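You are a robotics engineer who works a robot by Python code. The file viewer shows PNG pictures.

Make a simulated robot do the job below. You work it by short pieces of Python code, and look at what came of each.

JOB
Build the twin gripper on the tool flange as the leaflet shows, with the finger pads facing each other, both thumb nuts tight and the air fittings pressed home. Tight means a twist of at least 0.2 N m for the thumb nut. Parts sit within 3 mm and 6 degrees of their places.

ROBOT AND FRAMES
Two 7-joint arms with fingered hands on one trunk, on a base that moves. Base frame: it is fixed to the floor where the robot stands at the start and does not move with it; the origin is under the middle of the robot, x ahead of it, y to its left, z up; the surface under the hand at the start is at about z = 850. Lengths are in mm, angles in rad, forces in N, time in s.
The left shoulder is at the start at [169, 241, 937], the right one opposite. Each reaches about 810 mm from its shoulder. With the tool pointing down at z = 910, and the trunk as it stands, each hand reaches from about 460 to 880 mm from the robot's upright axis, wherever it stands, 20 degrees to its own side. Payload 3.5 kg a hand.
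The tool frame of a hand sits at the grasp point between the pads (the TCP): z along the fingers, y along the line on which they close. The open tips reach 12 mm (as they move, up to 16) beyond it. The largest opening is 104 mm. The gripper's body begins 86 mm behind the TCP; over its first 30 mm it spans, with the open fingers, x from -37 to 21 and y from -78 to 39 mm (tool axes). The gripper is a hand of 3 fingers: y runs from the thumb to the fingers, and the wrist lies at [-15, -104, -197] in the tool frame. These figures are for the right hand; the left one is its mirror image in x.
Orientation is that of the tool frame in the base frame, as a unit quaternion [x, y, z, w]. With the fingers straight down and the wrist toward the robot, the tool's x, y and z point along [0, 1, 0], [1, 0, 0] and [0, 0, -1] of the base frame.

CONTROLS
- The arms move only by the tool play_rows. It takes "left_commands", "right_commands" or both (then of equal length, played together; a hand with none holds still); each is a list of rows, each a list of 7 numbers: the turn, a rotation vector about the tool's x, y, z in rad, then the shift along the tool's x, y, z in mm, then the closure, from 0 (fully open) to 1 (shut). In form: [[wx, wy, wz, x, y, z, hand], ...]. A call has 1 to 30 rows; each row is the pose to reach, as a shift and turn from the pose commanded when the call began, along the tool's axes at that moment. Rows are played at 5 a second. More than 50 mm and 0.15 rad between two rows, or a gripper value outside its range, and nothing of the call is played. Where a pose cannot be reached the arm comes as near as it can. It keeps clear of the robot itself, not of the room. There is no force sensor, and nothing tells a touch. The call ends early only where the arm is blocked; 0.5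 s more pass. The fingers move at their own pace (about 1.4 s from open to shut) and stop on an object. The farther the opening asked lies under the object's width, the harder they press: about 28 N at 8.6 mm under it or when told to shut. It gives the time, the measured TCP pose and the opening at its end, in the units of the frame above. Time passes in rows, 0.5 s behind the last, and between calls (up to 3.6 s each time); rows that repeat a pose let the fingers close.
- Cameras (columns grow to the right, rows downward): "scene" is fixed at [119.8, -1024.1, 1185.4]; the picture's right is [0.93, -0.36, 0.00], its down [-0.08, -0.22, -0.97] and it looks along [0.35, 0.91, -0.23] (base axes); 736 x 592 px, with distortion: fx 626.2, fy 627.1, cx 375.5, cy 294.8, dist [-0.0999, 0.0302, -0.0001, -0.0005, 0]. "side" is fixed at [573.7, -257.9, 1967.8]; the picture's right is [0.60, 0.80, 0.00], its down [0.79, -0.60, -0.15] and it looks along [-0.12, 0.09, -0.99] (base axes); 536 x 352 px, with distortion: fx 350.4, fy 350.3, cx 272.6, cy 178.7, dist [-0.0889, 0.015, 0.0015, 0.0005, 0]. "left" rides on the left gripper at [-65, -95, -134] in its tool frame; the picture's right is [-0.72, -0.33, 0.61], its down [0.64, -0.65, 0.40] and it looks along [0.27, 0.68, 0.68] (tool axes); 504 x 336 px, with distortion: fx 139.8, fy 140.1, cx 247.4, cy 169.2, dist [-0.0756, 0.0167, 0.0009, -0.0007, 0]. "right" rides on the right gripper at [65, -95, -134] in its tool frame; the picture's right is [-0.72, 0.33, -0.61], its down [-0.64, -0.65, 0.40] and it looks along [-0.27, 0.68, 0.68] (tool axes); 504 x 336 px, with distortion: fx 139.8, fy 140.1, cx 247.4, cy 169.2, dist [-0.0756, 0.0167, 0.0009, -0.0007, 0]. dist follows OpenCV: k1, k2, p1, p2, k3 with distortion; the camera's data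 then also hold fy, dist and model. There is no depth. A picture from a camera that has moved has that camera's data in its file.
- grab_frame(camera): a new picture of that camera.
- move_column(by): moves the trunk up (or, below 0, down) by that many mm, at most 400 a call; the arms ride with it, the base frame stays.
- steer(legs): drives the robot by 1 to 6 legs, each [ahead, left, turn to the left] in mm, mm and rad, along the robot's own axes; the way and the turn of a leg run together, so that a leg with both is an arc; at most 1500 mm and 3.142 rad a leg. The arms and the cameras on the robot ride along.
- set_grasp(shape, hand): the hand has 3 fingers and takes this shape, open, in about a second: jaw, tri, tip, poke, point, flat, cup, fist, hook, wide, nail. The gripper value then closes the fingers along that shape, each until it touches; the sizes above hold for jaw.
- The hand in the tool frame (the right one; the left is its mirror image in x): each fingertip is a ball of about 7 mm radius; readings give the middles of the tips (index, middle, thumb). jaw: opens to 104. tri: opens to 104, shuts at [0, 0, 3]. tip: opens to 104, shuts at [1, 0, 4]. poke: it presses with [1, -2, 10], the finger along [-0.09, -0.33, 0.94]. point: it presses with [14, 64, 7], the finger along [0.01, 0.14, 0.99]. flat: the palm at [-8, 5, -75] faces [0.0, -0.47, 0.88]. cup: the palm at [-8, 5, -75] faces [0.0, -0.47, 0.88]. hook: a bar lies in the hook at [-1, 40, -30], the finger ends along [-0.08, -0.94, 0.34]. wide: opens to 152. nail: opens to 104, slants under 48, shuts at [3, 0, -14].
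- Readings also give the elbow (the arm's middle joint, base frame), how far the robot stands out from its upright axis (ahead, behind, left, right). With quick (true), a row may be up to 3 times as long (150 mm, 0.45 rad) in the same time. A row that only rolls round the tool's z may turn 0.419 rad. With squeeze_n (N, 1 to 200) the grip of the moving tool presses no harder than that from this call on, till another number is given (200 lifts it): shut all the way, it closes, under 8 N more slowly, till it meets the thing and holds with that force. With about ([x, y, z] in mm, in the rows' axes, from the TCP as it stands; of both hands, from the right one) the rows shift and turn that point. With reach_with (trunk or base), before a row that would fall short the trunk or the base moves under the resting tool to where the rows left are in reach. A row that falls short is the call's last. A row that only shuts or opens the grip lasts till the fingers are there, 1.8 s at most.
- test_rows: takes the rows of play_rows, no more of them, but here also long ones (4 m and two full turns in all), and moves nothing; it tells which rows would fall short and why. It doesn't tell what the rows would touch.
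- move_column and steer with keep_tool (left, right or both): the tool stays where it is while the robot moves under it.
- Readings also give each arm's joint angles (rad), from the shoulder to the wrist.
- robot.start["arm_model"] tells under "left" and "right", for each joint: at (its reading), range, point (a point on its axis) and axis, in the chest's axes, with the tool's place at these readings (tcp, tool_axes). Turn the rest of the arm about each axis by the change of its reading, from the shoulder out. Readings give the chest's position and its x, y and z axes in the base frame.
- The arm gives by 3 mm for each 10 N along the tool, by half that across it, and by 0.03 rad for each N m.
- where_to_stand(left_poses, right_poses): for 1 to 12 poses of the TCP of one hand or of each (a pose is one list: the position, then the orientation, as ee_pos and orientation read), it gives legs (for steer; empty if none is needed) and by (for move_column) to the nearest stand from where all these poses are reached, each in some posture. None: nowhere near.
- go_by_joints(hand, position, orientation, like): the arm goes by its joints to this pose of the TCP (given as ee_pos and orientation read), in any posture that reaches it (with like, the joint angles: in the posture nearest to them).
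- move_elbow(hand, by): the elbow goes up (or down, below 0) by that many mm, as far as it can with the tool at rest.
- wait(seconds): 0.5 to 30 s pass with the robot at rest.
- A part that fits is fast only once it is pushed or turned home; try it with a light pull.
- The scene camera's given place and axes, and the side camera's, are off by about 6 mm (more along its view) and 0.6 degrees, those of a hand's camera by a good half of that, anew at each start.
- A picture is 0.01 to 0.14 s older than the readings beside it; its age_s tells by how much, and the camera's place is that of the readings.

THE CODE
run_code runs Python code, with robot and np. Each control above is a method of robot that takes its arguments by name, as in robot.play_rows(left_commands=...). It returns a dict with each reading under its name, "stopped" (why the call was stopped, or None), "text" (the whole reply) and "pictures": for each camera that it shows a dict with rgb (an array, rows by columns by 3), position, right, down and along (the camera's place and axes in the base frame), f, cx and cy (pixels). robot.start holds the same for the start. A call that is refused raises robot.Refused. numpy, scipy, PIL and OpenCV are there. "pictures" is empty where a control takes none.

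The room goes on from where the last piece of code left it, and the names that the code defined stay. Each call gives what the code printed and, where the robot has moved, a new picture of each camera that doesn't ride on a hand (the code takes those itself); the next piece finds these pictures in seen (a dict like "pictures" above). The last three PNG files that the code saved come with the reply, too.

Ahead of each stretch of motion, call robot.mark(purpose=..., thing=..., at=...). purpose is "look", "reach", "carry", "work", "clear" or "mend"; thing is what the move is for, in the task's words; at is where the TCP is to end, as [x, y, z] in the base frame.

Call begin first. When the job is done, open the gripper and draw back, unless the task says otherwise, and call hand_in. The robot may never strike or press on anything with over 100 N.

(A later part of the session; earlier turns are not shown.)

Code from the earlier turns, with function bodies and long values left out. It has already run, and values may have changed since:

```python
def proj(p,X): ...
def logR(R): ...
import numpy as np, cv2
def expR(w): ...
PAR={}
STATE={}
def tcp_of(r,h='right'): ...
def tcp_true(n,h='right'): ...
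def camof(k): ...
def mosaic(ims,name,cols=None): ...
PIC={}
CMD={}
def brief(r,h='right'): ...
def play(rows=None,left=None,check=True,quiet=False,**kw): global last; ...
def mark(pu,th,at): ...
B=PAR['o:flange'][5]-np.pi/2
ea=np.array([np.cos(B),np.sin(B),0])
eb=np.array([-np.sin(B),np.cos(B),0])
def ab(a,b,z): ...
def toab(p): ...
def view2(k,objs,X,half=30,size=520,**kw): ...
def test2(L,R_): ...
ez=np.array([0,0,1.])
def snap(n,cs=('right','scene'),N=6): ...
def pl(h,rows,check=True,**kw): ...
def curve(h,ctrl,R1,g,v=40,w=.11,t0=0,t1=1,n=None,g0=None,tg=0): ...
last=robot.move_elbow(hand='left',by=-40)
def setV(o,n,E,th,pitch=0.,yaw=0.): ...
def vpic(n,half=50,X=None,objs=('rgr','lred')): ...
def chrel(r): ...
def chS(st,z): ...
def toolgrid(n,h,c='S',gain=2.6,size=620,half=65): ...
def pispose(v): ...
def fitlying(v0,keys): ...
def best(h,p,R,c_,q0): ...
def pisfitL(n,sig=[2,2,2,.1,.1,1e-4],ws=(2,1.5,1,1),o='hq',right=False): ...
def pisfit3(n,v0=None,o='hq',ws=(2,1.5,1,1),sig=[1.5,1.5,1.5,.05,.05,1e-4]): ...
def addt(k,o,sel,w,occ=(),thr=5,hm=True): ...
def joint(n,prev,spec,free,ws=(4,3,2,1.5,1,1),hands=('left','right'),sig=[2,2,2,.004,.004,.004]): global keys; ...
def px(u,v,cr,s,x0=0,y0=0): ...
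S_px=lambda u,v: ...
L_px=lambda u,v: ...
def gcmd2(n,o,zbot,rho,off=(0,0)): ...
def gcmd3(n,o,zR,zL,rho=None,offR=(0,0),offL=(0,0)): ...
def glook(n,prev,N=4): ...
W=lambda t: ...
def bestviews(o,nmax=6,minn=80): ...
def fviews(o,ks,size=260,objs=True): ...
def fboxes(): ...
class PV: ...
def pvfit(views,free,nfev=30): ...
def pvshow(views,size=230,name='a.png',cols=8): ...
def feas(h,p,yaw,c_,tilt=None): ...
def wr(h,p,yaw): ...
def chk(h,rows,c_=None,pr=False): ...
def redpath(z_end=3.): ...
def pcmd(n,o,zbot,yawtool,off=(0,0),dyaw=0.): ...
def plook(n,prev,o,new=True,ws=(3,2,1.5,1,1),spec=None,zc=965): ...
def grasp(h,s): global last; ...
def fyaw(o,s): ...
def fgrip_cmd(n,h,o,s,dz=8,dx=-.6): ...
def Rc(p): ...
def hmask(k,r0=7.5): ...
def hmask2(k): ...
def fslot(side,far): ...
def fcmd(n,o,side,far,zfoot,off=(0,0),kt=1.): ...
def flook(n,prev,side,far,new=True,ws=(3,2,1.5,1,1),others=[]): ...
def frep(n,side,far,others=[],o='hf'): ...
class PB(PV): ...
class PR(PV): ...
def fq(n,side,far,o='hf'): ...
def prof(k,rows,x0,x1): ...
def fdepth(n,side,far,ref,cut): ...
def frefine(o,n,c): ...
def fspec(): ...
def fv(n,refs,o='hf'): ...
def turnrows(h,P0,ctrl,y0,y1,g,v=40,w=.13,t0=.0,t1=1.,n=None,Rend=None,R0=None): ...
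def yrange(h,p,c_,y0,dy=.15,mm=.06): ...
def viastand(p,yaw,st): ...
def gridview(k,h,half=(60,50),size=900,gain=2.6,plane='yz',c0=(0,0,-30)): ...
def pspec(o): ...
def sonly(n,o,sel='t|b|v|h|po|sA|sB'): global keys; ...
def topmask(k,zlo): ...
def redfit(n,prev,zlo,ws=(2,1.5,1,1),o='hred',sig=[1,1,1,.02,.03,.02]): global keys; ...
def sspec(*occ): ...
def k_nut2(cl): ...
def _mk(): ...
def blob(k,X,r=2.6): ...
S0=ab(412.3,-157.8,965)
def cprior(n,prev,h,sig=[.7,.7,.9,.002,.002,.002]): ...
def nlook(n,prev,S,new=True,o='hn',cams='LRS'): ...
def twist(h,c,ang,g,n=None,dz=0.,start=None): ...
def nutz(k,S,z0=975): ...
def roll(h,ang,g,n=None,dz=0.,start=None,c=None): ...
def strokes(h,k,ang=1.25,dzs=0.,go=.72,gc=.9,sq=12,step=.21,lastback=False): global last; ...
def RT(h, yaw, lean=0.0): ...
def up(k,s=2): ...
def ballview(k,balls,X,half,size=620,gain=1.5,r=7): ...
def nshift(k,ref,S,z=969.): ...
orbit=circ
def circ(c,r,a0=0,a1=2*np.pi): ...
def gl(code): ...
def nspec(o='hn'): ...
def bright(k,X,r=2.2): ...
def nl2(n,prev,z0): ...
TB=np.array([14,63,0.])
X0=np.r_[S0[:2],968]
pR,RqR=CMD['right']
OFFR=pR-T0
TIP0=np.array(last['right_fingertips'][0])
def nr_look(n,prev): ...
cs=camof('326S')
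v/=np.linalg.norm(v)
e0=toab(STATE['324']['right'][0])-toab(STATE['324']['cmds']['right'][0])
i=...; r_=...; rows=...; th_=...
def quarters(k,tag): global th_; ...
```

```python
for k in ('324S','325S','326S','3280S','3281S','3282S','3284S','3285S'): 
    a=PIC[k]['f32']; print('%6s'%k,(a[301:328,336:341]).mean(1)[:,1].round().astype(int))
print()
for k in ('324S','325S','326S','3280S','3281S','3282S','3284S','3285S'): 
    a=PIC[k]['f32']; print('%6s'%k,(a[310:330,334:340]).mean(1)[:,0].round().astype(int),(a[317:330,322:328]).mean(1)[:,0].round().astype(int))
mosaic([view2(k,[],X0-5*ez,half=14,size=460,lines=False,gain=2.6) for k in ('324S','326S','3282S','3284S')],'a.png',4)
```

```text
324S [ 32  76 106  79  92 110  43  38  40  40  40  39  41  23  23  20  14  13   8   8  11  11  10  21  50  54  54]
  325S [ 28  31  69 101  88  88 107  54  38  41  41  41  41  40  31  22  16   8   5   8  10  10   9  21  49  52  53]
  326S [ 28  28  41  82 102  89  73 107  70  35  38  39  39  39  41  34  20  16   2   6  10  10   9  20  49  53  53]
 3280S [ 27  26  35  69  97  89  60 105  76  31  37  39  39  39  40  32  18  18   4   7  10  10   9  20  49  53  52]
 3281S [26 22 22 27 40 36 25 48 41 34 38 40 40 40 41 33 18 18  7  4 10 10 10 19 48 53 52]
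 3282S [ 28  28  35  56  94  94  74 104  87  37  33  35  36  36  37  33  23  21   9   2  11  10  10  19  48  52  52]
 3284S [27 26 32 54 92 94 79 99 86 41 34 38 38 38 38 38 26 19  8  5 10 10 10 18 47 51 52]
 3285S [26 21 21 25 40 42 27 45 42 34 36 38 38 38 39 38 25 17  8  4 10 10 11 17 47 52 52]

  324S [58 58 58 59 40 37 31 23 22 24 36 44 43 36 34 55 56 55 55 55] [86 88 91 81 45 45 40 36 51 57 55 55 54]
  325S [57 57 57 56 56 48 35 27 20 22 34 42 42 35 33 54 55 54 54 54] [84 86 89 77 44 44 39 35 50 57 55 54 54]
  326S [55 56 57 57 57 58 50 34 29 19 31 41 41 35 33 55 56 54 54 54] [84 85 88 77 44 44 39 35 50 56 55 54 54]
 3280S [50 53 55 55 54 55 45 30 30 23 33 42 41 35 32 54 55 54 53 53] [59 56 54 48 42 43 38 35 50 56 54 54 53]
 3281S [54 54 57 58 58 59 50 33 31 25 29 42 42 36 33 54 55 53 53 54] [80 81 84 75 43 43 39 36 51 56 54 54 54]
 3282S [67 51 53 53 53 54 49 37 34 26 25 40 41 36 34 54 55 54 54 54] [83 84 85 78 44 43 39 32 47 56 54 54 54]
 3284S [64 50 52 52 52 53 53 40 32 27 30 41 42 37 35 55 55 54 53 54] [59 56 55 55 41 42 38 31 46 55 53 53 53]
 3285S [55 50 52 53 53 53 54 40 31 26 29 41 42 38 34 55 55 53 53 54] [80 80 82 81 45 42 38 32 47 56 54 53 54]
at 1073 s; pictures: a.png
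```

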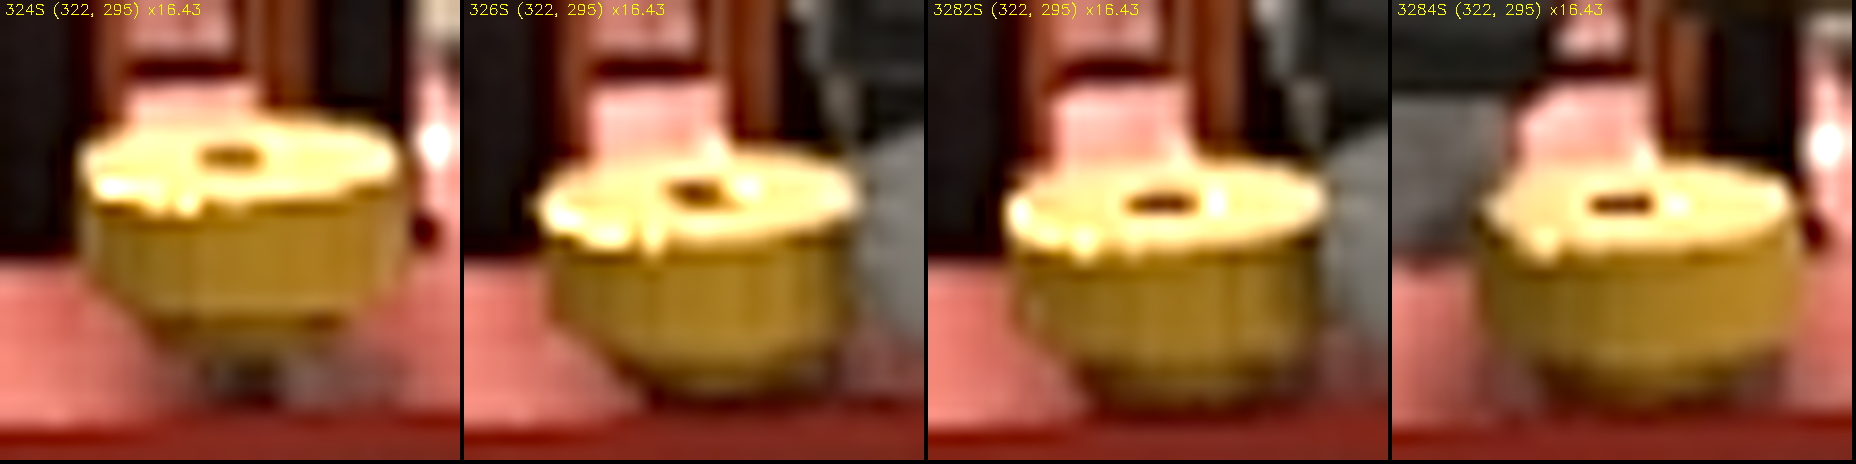

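```python
pR,_=CMD['right']
pout=np.r_[S0[:2],963.5]+19.5*eb+OFFR
pre=[(pout,RqR,0),(pout+14*ez,RqR,0)]; sv_=CMD['right']; CMD['right']=pre[-1][:2]
PRW=ab(480,-345,1010)
rowsR=pre+curve('right',[pout+50*ez,PRW+10*ez+50*eb-20*ea,PRW],RqR,0,v=32); CMD['right']=sv_
cp,cR=STATE['322']['cmds']['left']; pg=cp-.3*ea; pg[2]=968.2; Rg=cR; hov=pg+15*ez
pL,RL=CMD['left']
rowsL=[(pL,RL,.7)]*3+turnrows('left',pL,[ab(412,-130,1022),hov+25*ez,hov],B-.35,B+.45,.7,v=26,t0=.05,t1=.85,R0=RL,Rend=Rg)
for a_,b_ in zip(rowsL,rowsR+[rowsR[-1]]*9): print(toab(a_[0]).round(),toab(b_[0]+b_[1]@TB).round())
chk('left',rowsL); chk('right',rowsR); print(test2(rowsL,rowsR+[rowsR[-1]]*(len(rowsL)-len(rowsR))))
```

```text
[ 415.  -35. 1022.] [ 412. -140.  963.]
[ 415.  -35. 1022.] [ 412. -140.  977.]
[ 415.  -35. 1022.] [ 414. -145.  990.]
[ 415.  -44. 1022.] [ 422. -167. 1002.]
[ 414.  -61. 1022.] [ 431. -193. 1007.]
[ 413.  -79. 1021.] [ 441. -219. 1008.]
[ 413.  -96. 1019.] [ 450. -244. 1007.]
[ 412. -114. 1017.] [ 460. -270. 1004.]
[ 411. -131. 1013.] [ 465. -283. 1002.]
[ 410. -147. 1005.] [ 465. -283. 1002.]
[ 409. -158.  992.] [ 465. -283. 1002.]
[ 408. -159.  983.] [ 465. -283. 1002.]
left 12 steps [17.58  0.12] err 0.0 marg 0.08 shelf 89 q [ 2.12 -0.24 -1.8   1.94  1.4  -1.62  2.45] elbow [ 364.   64. 1288.]
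right 9 steps [27.53  0.  ] err 0.0 marg 0.21 shelf 445 q [ 1.49  1.33 -1.18  2.09  1.93 -1.33 -0.68] elbow [ 306. -625. 1170.]
True
at 1073 s; pictures: scene, side
```

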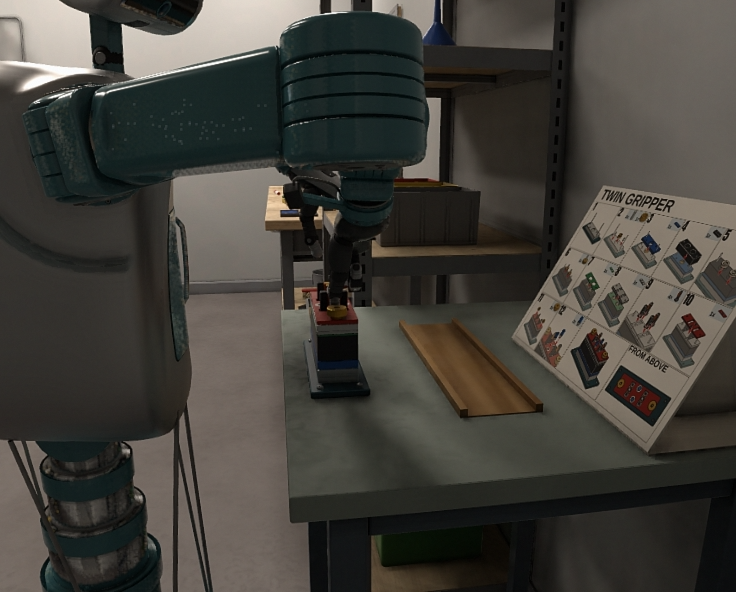

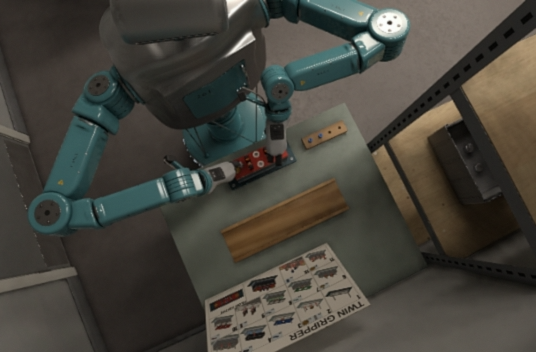

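```python
mark('reach','thumb nut',pg)
play(rowsR,left=rowsL,check=False,quiet=True); brief(last,'left')
PAR['o:nr'][2]=966.6
snap('329',('left','right','scene'),N=10); n='329'
cprior(n,'320','left',[2,2,2,.005,.005,.004]); cprior(n,'324','right',[2,2,2,.005,.005,.004])
joint(n,None,nspec('nr')+[('L','nr','ot|in|ob|os')],[],ws=(3,2,1.5,1))
tp,tR=tcp_true(n,'left'); print('nut in tool',(tR.T@(np.r_[S0[:2],966.6]-tp)).round(1),nutz('329S',S0,968))
mosaic([view2(n+c,['nr','red'],X0+6*ez,half=hh,size=620,pts=False,gain=g) for c,hh,g in (('L',34,1.8),('R',26,1.2),('S',30,1.9))],'a.png',3)
```

```text
t=1075.5 stop=None pos=[ 368.1 -245.4  980. ] yaw=0.243 tilt=[-0.     0.003] gap=31.4 tips=[[-8.5, 23.0, 3.9], [9.1, 23.4, 3.4], [-0.5, -23.1, 3.4]]
  q=[1.883, -0.218, -1.689, 1.897, 1.239, -1.852, 2.372] elbow=[387.4, -12.0, 1227.5] chest=[76.3, -141.7, 1186.1] base=[22.2, -138.2, -0.054]
  read-cmd=[ 2.7 -3.3 -3.2] rot=[0.02  0.007 0.007]
  TEXT: left joints allow a turn about the tool's z of: [4.189, -0.873] | right joints allow a turn about the tool's z of: [0.873, -2.793]
left n [ 0.108  1.852  0.31  -0.005  0.007  0.001] true-cmd [ 2.4 -1.  -3.1]
right n [ 1.345  1.345  0.625 -0.009  0.005 -0.002] true-cmd [-1.5  1.5 -2.5]
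nut in tool [ 0.8  1.9 13.5] 966.08
at 1075 s; pictures: scene, side, a.png
```

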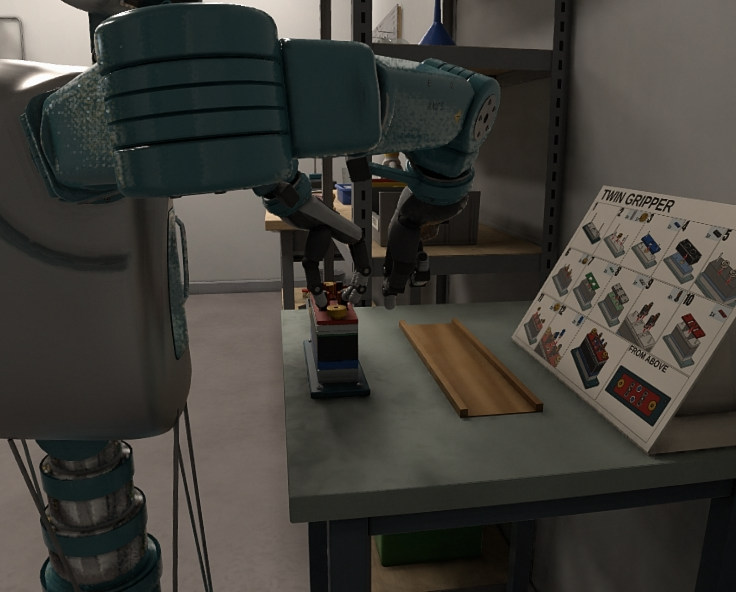

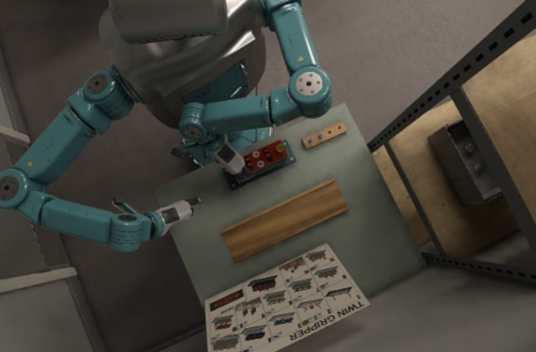

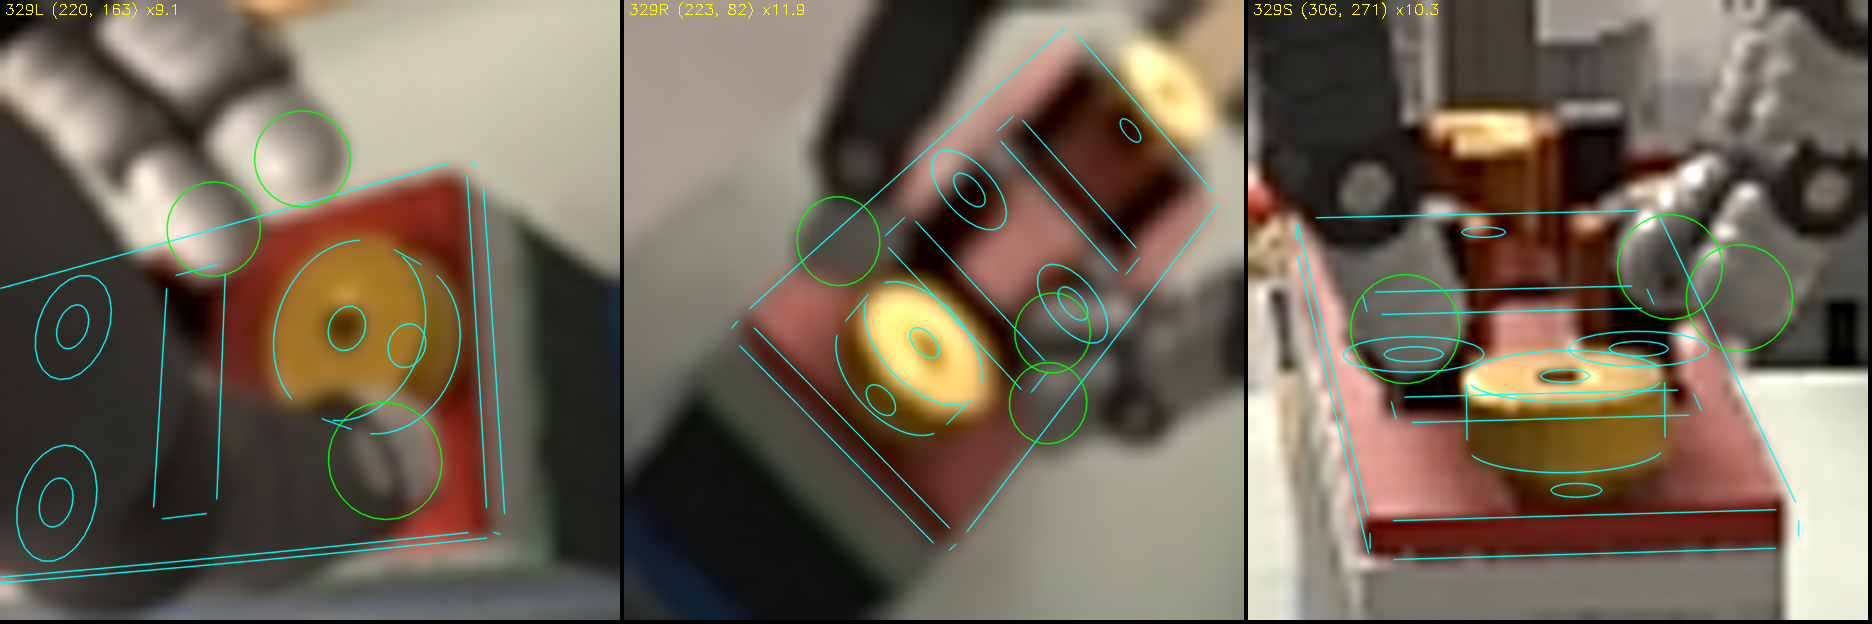

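```python
p_,R_=CMD['left']; pg=p_+R_@np.array([.4,1.2,0])-15.3*ez; NC2=np.array([.2,.6,0])
mark('reach','thumb nut',pg)
pl('left',[(pg+8*ez,R_,.7),(pg+2*ez,R_,.7),(pg,R_,.7),(pg,R_,1.)],squeeze_n=200)
tips0=np.array(last['left_fingertips']); snap('330',('left','scene'),N=6); ks_=['330']
for i in range(3):
    rows=roll('left',.3,1.,n=3,c=NC2); mark('work','thumb nut',rows[-1][0]); play(None,left=rows,quiet=True,check=False)
    df=np.array(last['left_fingertips'])-tips0; p,R=tcp_of(last,'left')
    print(df.round(1).tolist(),(p-CMD['left'][0]).round(1),logR(R@CMD['left'][1].T).round(3)); snap('330%d'%i,('left','scene'),N=6); ks_.append('330%d'%i)
    if np.abs(df).max()>5: break
mosaic([view2(k+c,[],X0,half=22,size=440,lines=False,gain=1.8) for c in 'LS' for k in ks_],'a.png',len(ks_))
```

```text
t=1077.7 stop=None pos=[ 369.6 -243.5  962.1] yaw=0.241 tilt=[-0.     0.003] gap=18.6 tips=[[-9.2, 14.9, 3.7], [8.6, 16.3, 3.6], [0.4, -17.5, 1.4]]
  q=[1.857, -0.22, -1.705, 1.901, 1.208, -1.854, 2.377] elbow=[391.2, -10.2, 1212.9] chest=[78.4, -142.5, 1180.2] base=[22.2, -138.2, -0.054]
  read-cmd=[ 3.2 -2.  -5.8] rot=[0.02  0.007 0.005]
  TEXT: left joints allow a turn about the tool's z of: [4.363, -0.873]
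[[-0.7, -1.3, 0.6], [-0.5, -0.2, 0.4], [-3.2, 1.9, 0.5]] [ 2.1 -3.3 -4.5] [0.023 0.    0.009]
[[-1.3, -0.3, 1.0], [-0.5, -0.2, 0.4], [-3.2, 1.9, 0.5]] [ 1.8 -3.3 -4.4] [0.023 0.001 0.006]
[[-1.3, -0.3, 1.0], [-0.8, 0.5, 0.4], [-3.1, 1.7, 0.3]] [ 1.7 -1.6 -4.5] [0.021 0.002 0.009]
at 1080 s; pictures: scene, side, a.png
```

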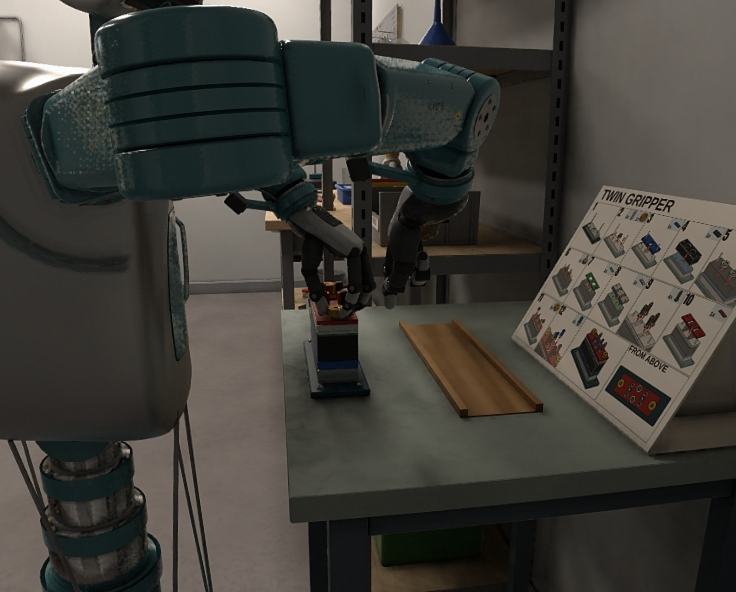

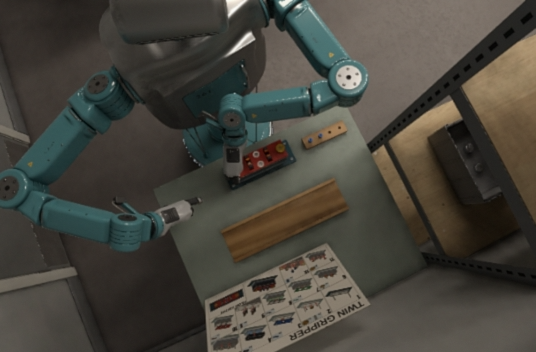

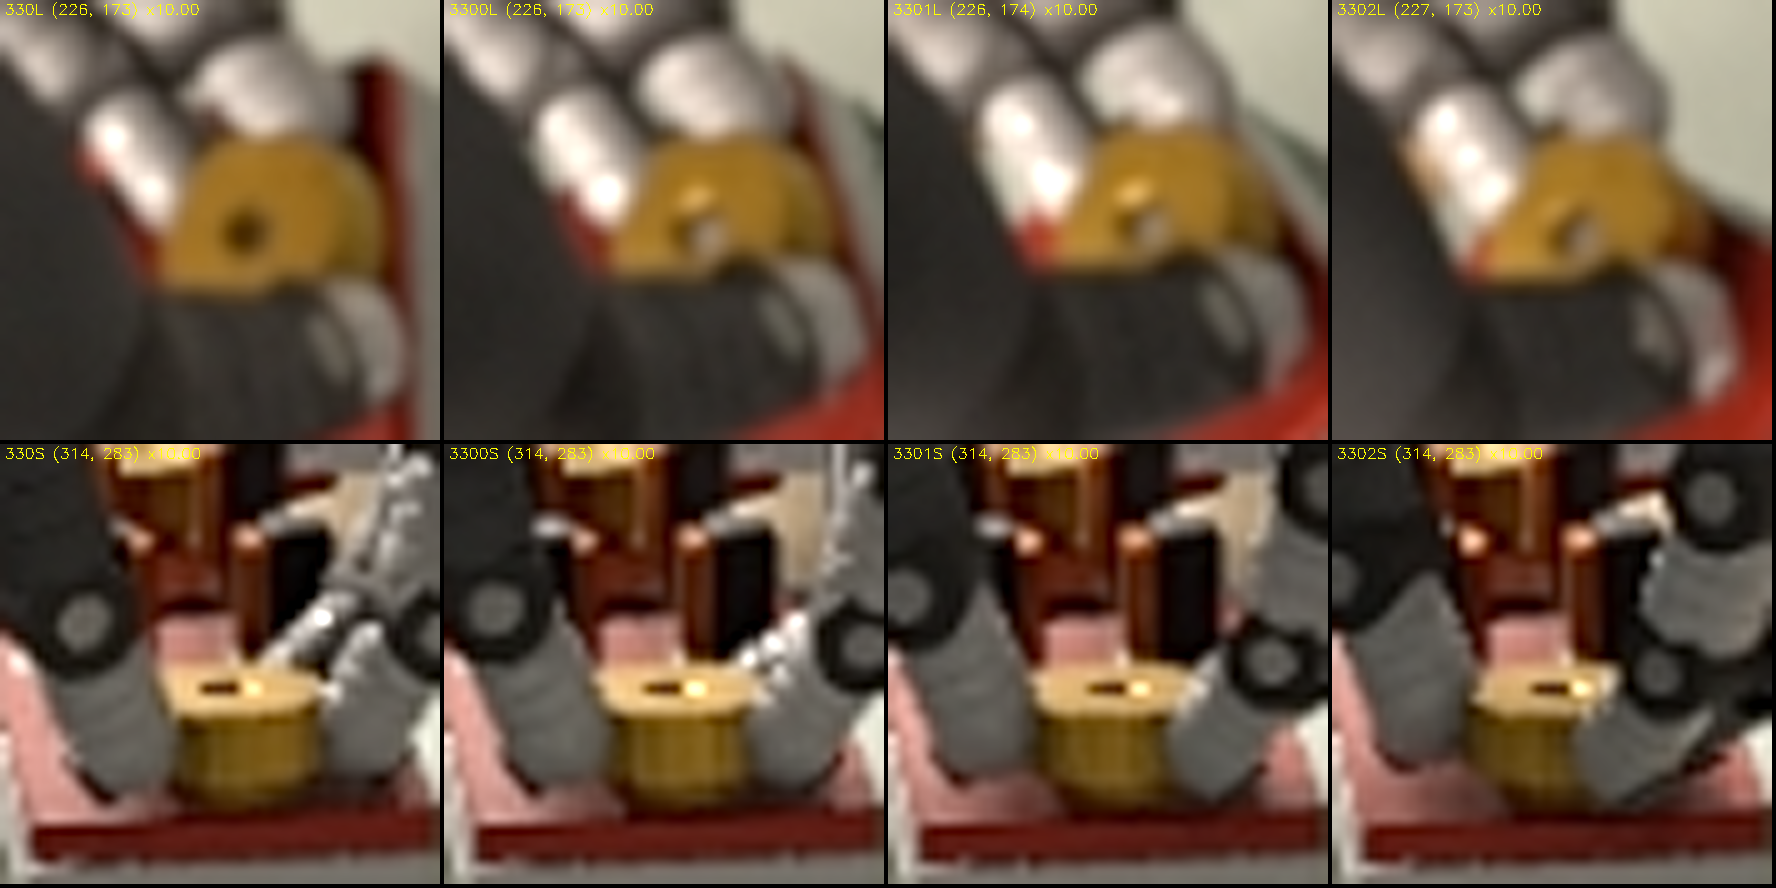

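```python
def knurl(k,r0=311,r1=315,c0=329,c1=345):
    a=PIC[k]['f32'][r0:r1,c0:c1,:2].sum(2).mean(0); return a
for k in ('326S','3280S','3281S','3282S','3284S','3285S','329S','330S','3300S','3301S','3302S'):
    a=knurl(k); hp=a[1:-1]-.5*(a[2:]+a[:-2]); print('%6s'%k,hp.round().astype(int))
print()
for k in ('308S','309S','310S','311S','312S','313S','314S','315S','316S','3170S','3171S','318S','319S'):
    a=knurl(k,287,291,323,334); hp=a[1:-1]-.5*(a[2:]+a[:-2]); print('%6s'%k,hp.round().astype(int))
mosaic([view2(k,[],X0-5*ez,half=12,size=460,lines=False,gain=3.2) for k in ('3282S','3284S','3285S','329S','330S','3300S','3301S','3302S')],'a.png',4)
```

```text
326S [-4  2  3 -5  4  0 -1  1  4 -5  1  8 -4  7]
 3280S [ 0  2 -6  6 -1 -2  2  0  1  0  2 -2  3 -1]
 3281S [-5  3  0 -3  4 -1  0  2  0 -2  2  0 -1  2]
 3282S [-1 -1  2 -1 -2  3  0 -1  1  5 -9  8  3 -2]
 3284S [-1 -1  2 -1 -3  3 -1  2  0  0  0  0  1 -1]
 3285S [-1  0  2 -3 -2  2 -2  2  0  0  0  1  1 -1]
  329S [-2 -1  3 -2 -3  4 -2  0  1  1 -2  2 -1  1]
  330S [ 5  2 -9 -5 -5  9 -4  2  3 -1 -1  4  0  6]
 3300S [ -2 -10  -8  14  -5  -4   7   0  -3   4   9 -12   9  -4]
 3301S [  3  -5   8   2  -5   3   0   9  -6   4  -2 -13   8   2]
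 3302S [  4  -3   0   3   6  -6   3 -12   4   4   0  -2   1  -3]

  308S [ 21   6  -7  -8  -4   6   7  -5 -21]
  309S [ 10  23 -16  -4  -4   2   7 -12  -1]
  310S [  9  20 -12  -6  -3   4   8 -14  -1]
  311S [  6  22 -16  -1  -5   5   6 -12  -3]
  312S [  8  27 -18  -4  -4   2   6 -12  13]
  313S [  8  24 -14  -6  -3   3   5 -12  16]
  314S [  4  33 -18  -7  -5   6   1   1   5]
  315S [  8  24 -18  -2  -4   5   4  -2 -12]
  316S [  6  27 -16  -6  -5   4   7  -1  -5]
 3170S [  6  24 -14  -6  -4   5   7  -2  -2]
 3171S [  6  30 -15  -9  -4   5   0   2   0]
  318S [  5  28 -14  -9  -5   6  -1   3 -17]
  319S [  7  29 -15  -8  -4   5   0   4 -19]
at 1080 s; pictures: a.png
```

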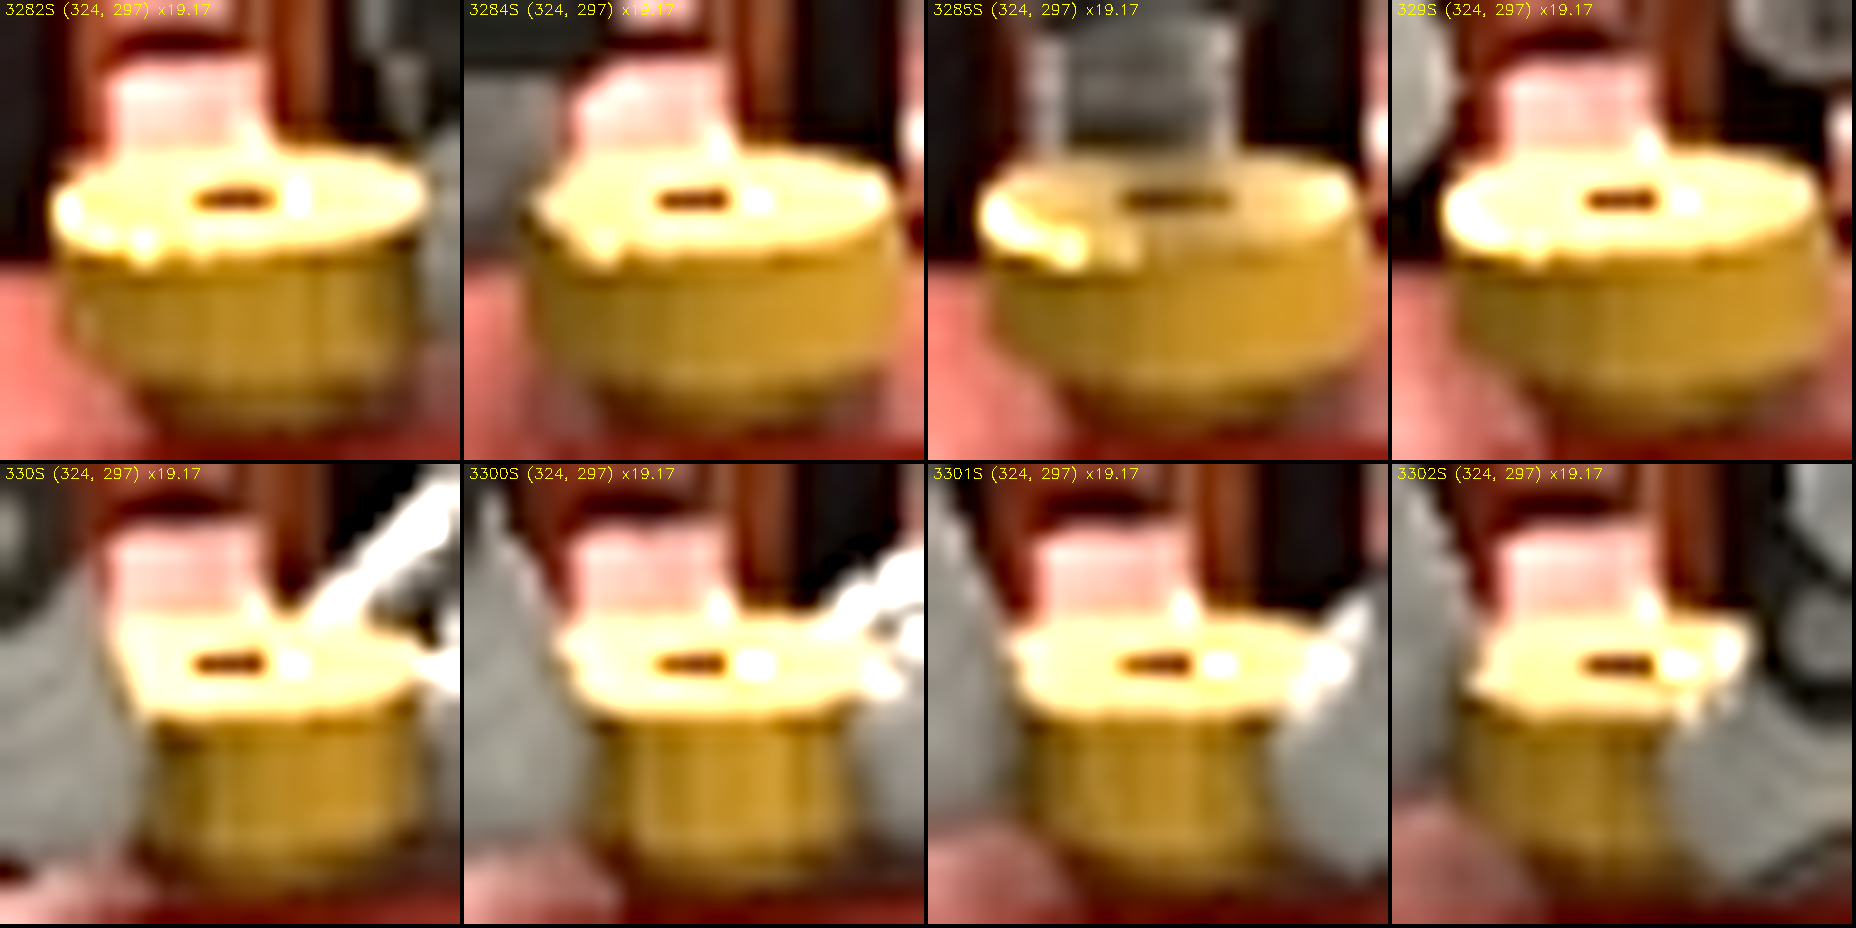

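```python
def kfit(k,nt,x0=336.6,Rp=9.7,r0=311,r1=315,c0=329,c1=345,ch=(0,1)):
    a=PIC[k]['f32'][r0:r1,c0:c1][...,list(ch)].sum(2).mean(0); x=np.arange(c0,c1); t=(x-x0)/Rp
    xs=x[:,None]+np.linspace(-.4,.4,9)[None]; ph=nt*np.arcsin(np.clip((xs-x0)/Rp,-1,1))
    P=np.polynomial.legendre.legvander(t,4); M=np.c_[P,np.cos(ph).mean(1),np.sin(ph).mean(1)]
    c=np.linalg.lstsq(M,a,rcond=None)[0]; r1_=a-M@c; r0_=a-P@np.linalg.lstsq(P,a,rcond=None)[0]
    return r0_@r0_,r1_@r1_,np.hypot(*c[-2:]),np.arctan2(c[-1],c[-2])
KS=('324S','325S','326S','3280S','3281S','3282S','3284S','3285S','329S')
for nt in range(10,50,2):
    F=np.array([kfit(k,nt) for k in KS]); print(nt,(1-F[:,1].sum()/F[:,0].sum()).round(2),(1-F[:,1]/F[:,0]).round(1))
mosaic([view2(k,[],X0-3*ez,half=12,size=370,lines=False,gain=2.6) for k in KS+('322S',)],'a.png',5)
```

```text
10 0.08 [0.  0.  0.1 0.  0.  0.1 0.3 0.3 0.2]
12 0.12 [0.1 0.  0.1 0.1 0.1 0.1 0.4 0.3 0.1]
14 0.11 [0.3 0.1 0.1 0.2 0.  0.1 0.1 0.1 0.1]
16 0.13 [0.2 0.  0.  0.1 0.  0.3 0.1 0.1 0.2]
18 0.44 [0.2 0.4 0.6 0.4 0.5 0.6 0.2 0.3 0.4]
20 0.5 [0.6 0.7 0.6 0.5 0.7 0.3 0.2 0.1 0.4]
22 0.1 [0.1 0.1 0.1 0.2 0.1 0.1 0.2 0.1 0.2]
24 0.09 [0.1 0.1 0.1 0.2 0.1 0.  0.2 0.1 0. ]
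26 0.12 [0.1 0.4 0.1 0.3 0.  0.1 0.1 0.1 0.1]
28 0.14 [0.1 0.3 0.1 0.3 0.  0.2 0.  0.  0.1]
30 0.13 [0.2 0.2 0.1 0.1 0.2 0.1 0.  0.  0.1]
32 0.29 [0.3 0.5 0.3 0.5 0.2 0.3 0.1 0.1 0.1]
34 0.15 [0.  0.2 0.1 0.3 0.1 0.3 0.2 0.1 0.1]
36 0.14 [0.3 0.1 0.  0.2 0.1 0.1 0.2 0.1 0.2]
38 0.3 [0.2 0.4 0.2 0.4 0.2 0.4 0.3 0.3 0.4]
40 0.35 [0.1 0.4 0.4 0.4 0.2 0.5 0.4 0.4 0.6]
42 0.23 [0.1 0.2 0.3 0.2 0.2 0.3 0.2 0.3 0.5]
44 0.13 [0.2 0.  0.2 0.1 0.2 0.1 0.1 0.1 0.2]
46 0.06 [0.1 0.  0.1 0.1 0.  0.  0.2 0.1 0. ]
48 0.08 [0.1 0.  0.1 0.1 0.1 0.  0.3 0.2 0.1]
at 1080 s; pictures: a.png
```

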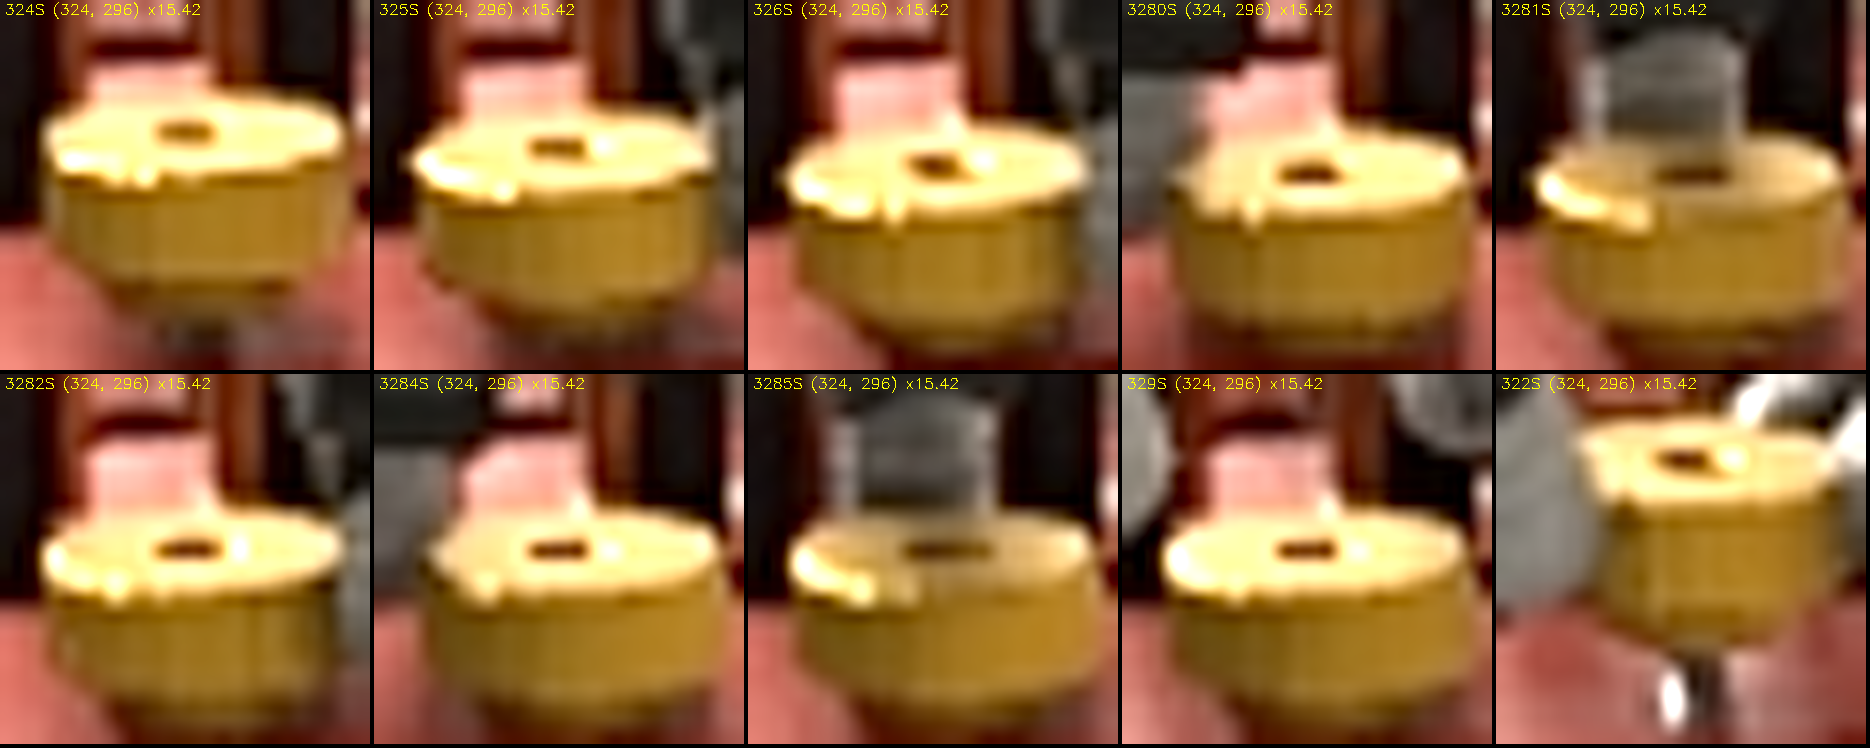

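```python
best=[]
for nt in (18,19,20,21,22,24,32,36,38,40,42):
    b_=max(((1-sum(f[1] for f in F)/sum(f[0] for f in F),x0,Rp) for x0 in np.arange(335.8,337.3,.2) for Rp in np.arange(9.2,10.5,.2) for F in [[kfit(k,nt,x0,Rp) for k in KS]]))
    print(nt,np.round(b_,2))
p_,R_=CMD['left']; rows=[(p_,R_,.64)]+roll('left',-.9,.64,n=6,c=NC2)
mark('reach','thumb nut',rows[-1][0]); pl('left',rows)
snap('331',('left','scene'),N=20)
for k in KS+('331S',): print('%6s'%k,np.round(kfit(k,20,336.6,9.8)[2:],2),np.round(kfit(k,40,336.6,9.8)[2:],2),(lambda a:(a[1:-1]-.5*(a[2:]+a[:-2])).round().astype(int))(knurl(k)),nutz(k,S0,968))
mosaic([view2(k,[],X0-3*ez,half=12,size=560,lines=False,gain=g) for g in (2.6,1.2) for k in ('3284S','329S','331S')],'a.png',3)
```

```text
18 [  0.57 336.4    9.2 ]
19 [  0.57 336.4    9.6 ]
20 [  0.57 336.4   10.  ]
21 [  0.56 336.4   10.4 ]
22 [  0.44 336.6   10.4 ]
24 [  0.13 335.8    9.6 ]
32 [  0.33 337.2    9.8 ]
36 [  0.31 335.8    9.2 ]
38 [  0.38 335.8    9.4 ]
40 [  0.37 335.8    9.8 ]
42 [  0.37 335.8   10.2 ]
t=1083.4 stop=None pos=[ 369.3 -242.2  963.7] yaw=0.244 tilt=[0.001 0.002] gap=36.7 tips=[[-9.2, 25.5, 3.6], [7.4, 25.5, 4.0], [0.1, -26.9, 3.2]]
  q=[1.731, -0.202, -1.646, 1.904, 1.105, -1.962, 2.327] elbow=[396.0, -6.2, 1181.3] chest=[76.4, -142.7, 1184.0] base=[22.1, -138.2, -0.054]
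  read-cmd=[ 2.9 -0.7 -4.2] rot=[0.019 0.005 0.008]
  TEXT: left joints allow a turn about the tool's z of: [4.363, -0.873]
  324S [2.83 1.49] [2.1  1.29] [-5 -1  3 -7  6  0 -1  1  1  0  1 -2 -3  4] 969.41
  325S [ 2.46 -0.85] [ 3.65 -2.78] [ 1  1 -4  5 -2 -2  3 -1  0  1  3 -3  6 -1] 967.97
  326S [3.76 1.96] [5.74 0.35] [-4  2  3 -5  4  0 -1  1  4 -5  1  8 -4  7] 966.4
 3280S [ 2.17 -0.63] [ 3.57 -3.13] [ 0  2 -6  6 -1 -2  2  0  1  0  2 -2  3 -1] 966.47
 3281S [2.18 1.1 ] [2.1  1.18] [-5  3  0 -3  4 -1  0  2  0 -2  2  0 -1  2] 962.95
 3282S [ 2.59 -2.54] [ 5.96 -1.05] [-1 -1  2 -1 -2  3  0 -1  1  5 -9  8  3 -2] 966.14
 3284S [0.84 2.98] [ 2.24 -0.39] [-1 -1  2 -1 -3  3 -1  2  0  0  0  0  1 -1] 966.18
 3285S [0.84 2.74] [ 2.65 -0.04] [-1  0  2 -3 -2  2 -2  2  0  0  0  1  1 -1] 963.27
  329S [1.72 2.86] [ 3.65 -0.47] [-2 -1  3 -2 -3  4 -2  0  1  1 -2  2 -1  1] 966.08
  331S [ 2.76 -3.14] [ 4.97 -0.8 ] [ 1 -5  6  0 -5  7 -5  1  1  2 -2  2  0  0] 966.01
at 1083 s; pictures: scene, side, a.png
```

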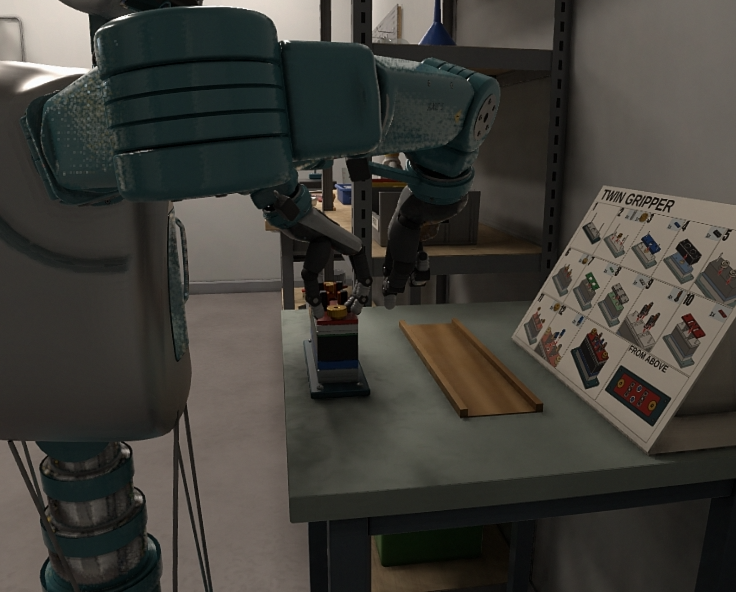

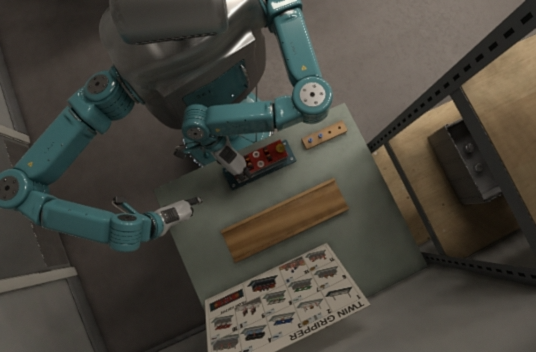

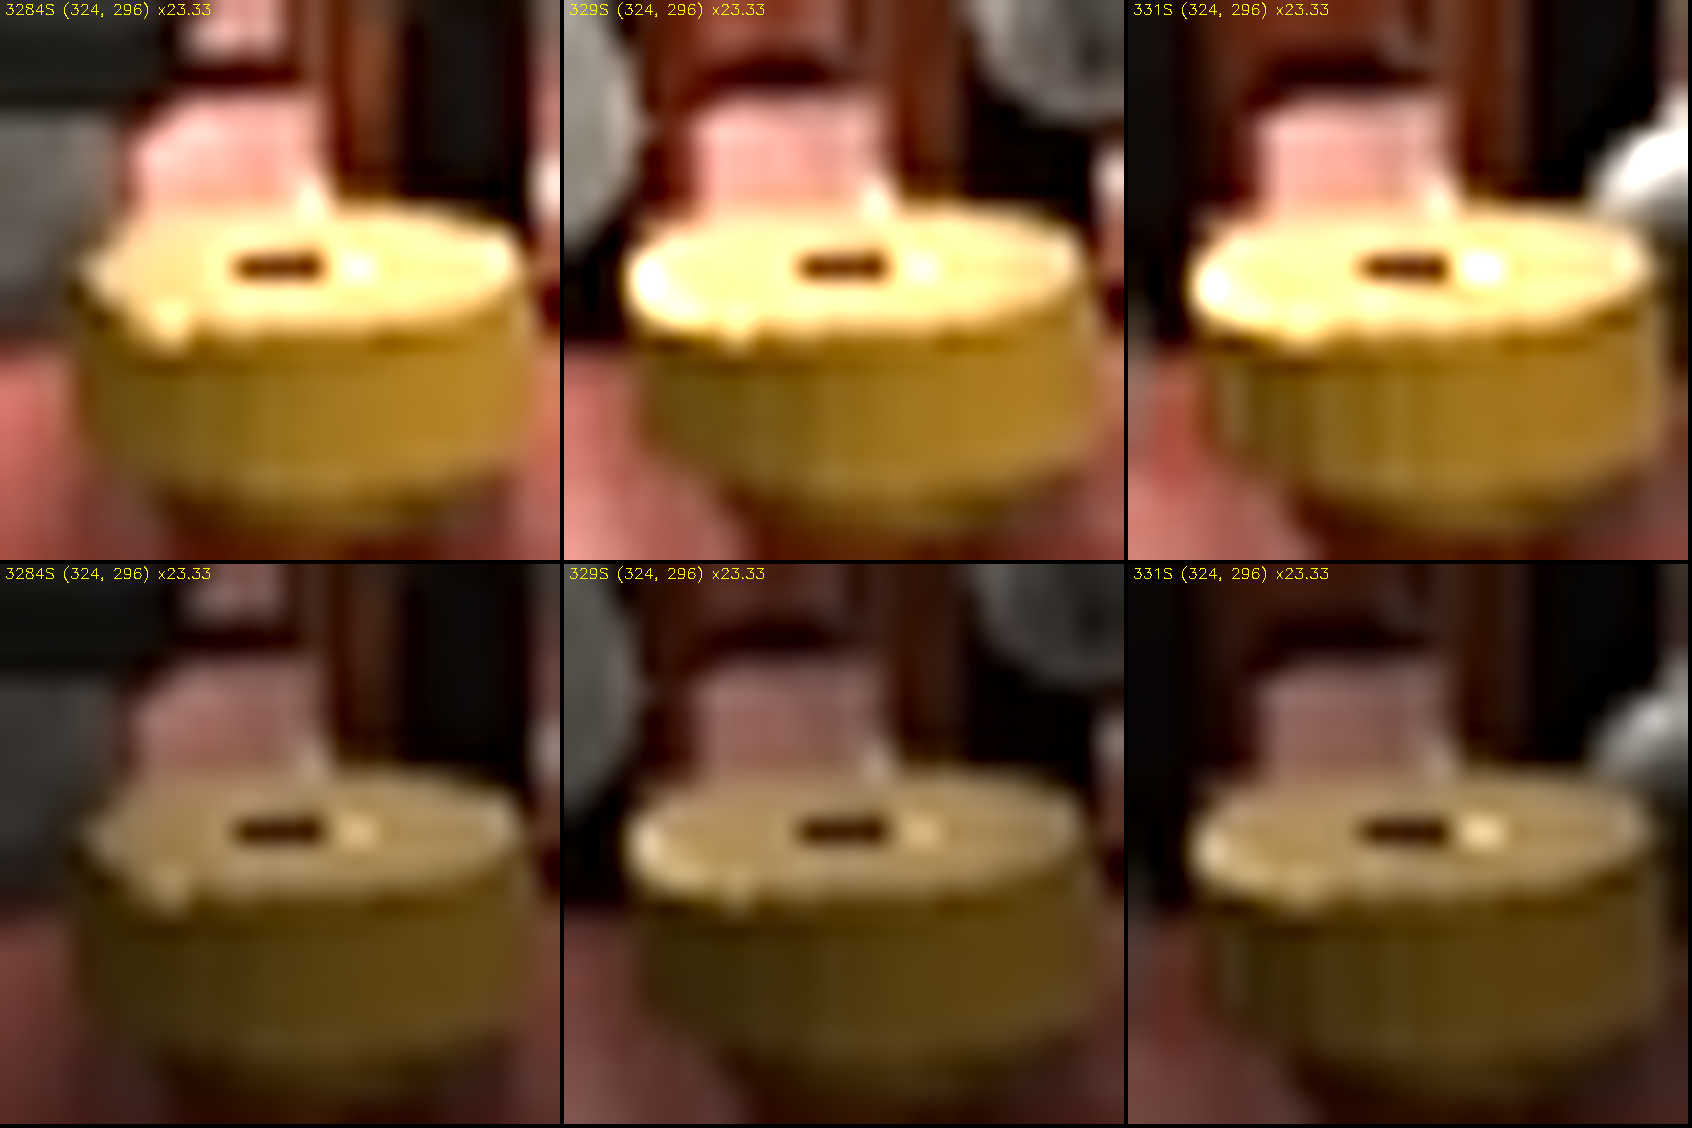

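```python
def kph(k,c0=331,c1=341,r0=311,r1=315,x0=336.4,Rp=10.,nt=20,deg=2):
    a=np.log(PIC[k]['f32'][r0:r1,c0:c1,:2].sum(2).mean(0)); x=np.arange(c0,c1); t=(x-x.mean())/5
    xs=x[:,None]+np.linspace(-.4,.4,9)[None]; ph=nt*np.arcsin(np.clip((xs-x0)/Rp,-1,1))
    P=np.polynomial.legendre.legvander(t,deg); M=np.c_[P,np.cos(ph).mean(1),np.sin(ph).mean(1)]
    c=np.linalg.lstsq(M,a,rcond=None)[0]; r1_=a-M@c; r0_=a-P@np.linalg.lstsq(P,a,rcond=None)[0]
    return np.round([100*np.hypot(*c[-2:]),np.arctan2(c[-1],c[-2])%(2*np.pi),1-r1_@r1_/(r0_@r0_)],2)
for k,c0,c1 in [(k,330,342) for k in KS]+[('330S',332,344),('3300S',331,343),('3301S',330,342),('3302S',329,338),('331S',330,342)]: print('%6s'%k,kph(k,c0,c1,deg=3 if c1-c0>10 else 2),knurl(k,311,315,329,345).round().astype(int))
```

```text
324S [2.63 2.3  0.37] [76 69 72 76 74 87 87 88 91 91 90 90 88 89 96 95]
  325S [2.72 5.94 0.66] [ 66  71  74  75  85  85  88  96  97 101 104 105 102 105  95  88]
  326S [3.97 2.38 0.73] [ 70  71  79  83  82  92  93  95  98 100  92  95  97  83  76  57]
 3280S [3.04 6.12 0.52] [62 65 69 70 82 82 84 91 93 96 97 98 95 97 93 91]
 3281S [2.2 1.7 0.7] [76 73 81 83 85 93 93 95 98 97 96 98 97 97 97 94]
 3282S [3.5  3.94 0.58] [68 70 73 78 79 82 88 88 88 91 91 81 89 80 65 53]
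 3284S [1.72 3.29 0.37] [ 54  56  60  66  68  72  81  84  90  93  96  98 102 104 106 109]
 3285S [2.12 2.86 0.47] [ 57  58  62  66  66  72  80  84  91  95  98 100 104 105 106 108]
  329S [3.   3.26 0.6 ] [ 53  54  57  63  63  67  77  79  85  90  93  94  99  99 101 101]
  330S [6.84 3.37 0.51] [86 80 65 46 44 54 74 74 83 89 90 92 97 93 88 72]
 3300S [8.69 5.92 0.67] [ 74  58  47  55  80  76  82  96  96  96 103 102  81  84  68  59]
 3301S [1.82 4.67 0.06] [36 52 61 79 81 79 87 89 92 77 74 63 56 75 78 76]
 3302S [4.03 6.22 0.31] [56 64 64 69 73 72 60 59 51 67 74 72 70 71 71 76]
  331S [4.3  3.7  0.58] [49 54 57 70 71 72 84 81 87 91 93 92 94 94 93 91]
at 1083 s; pictures: none, as the robot has not moved
```

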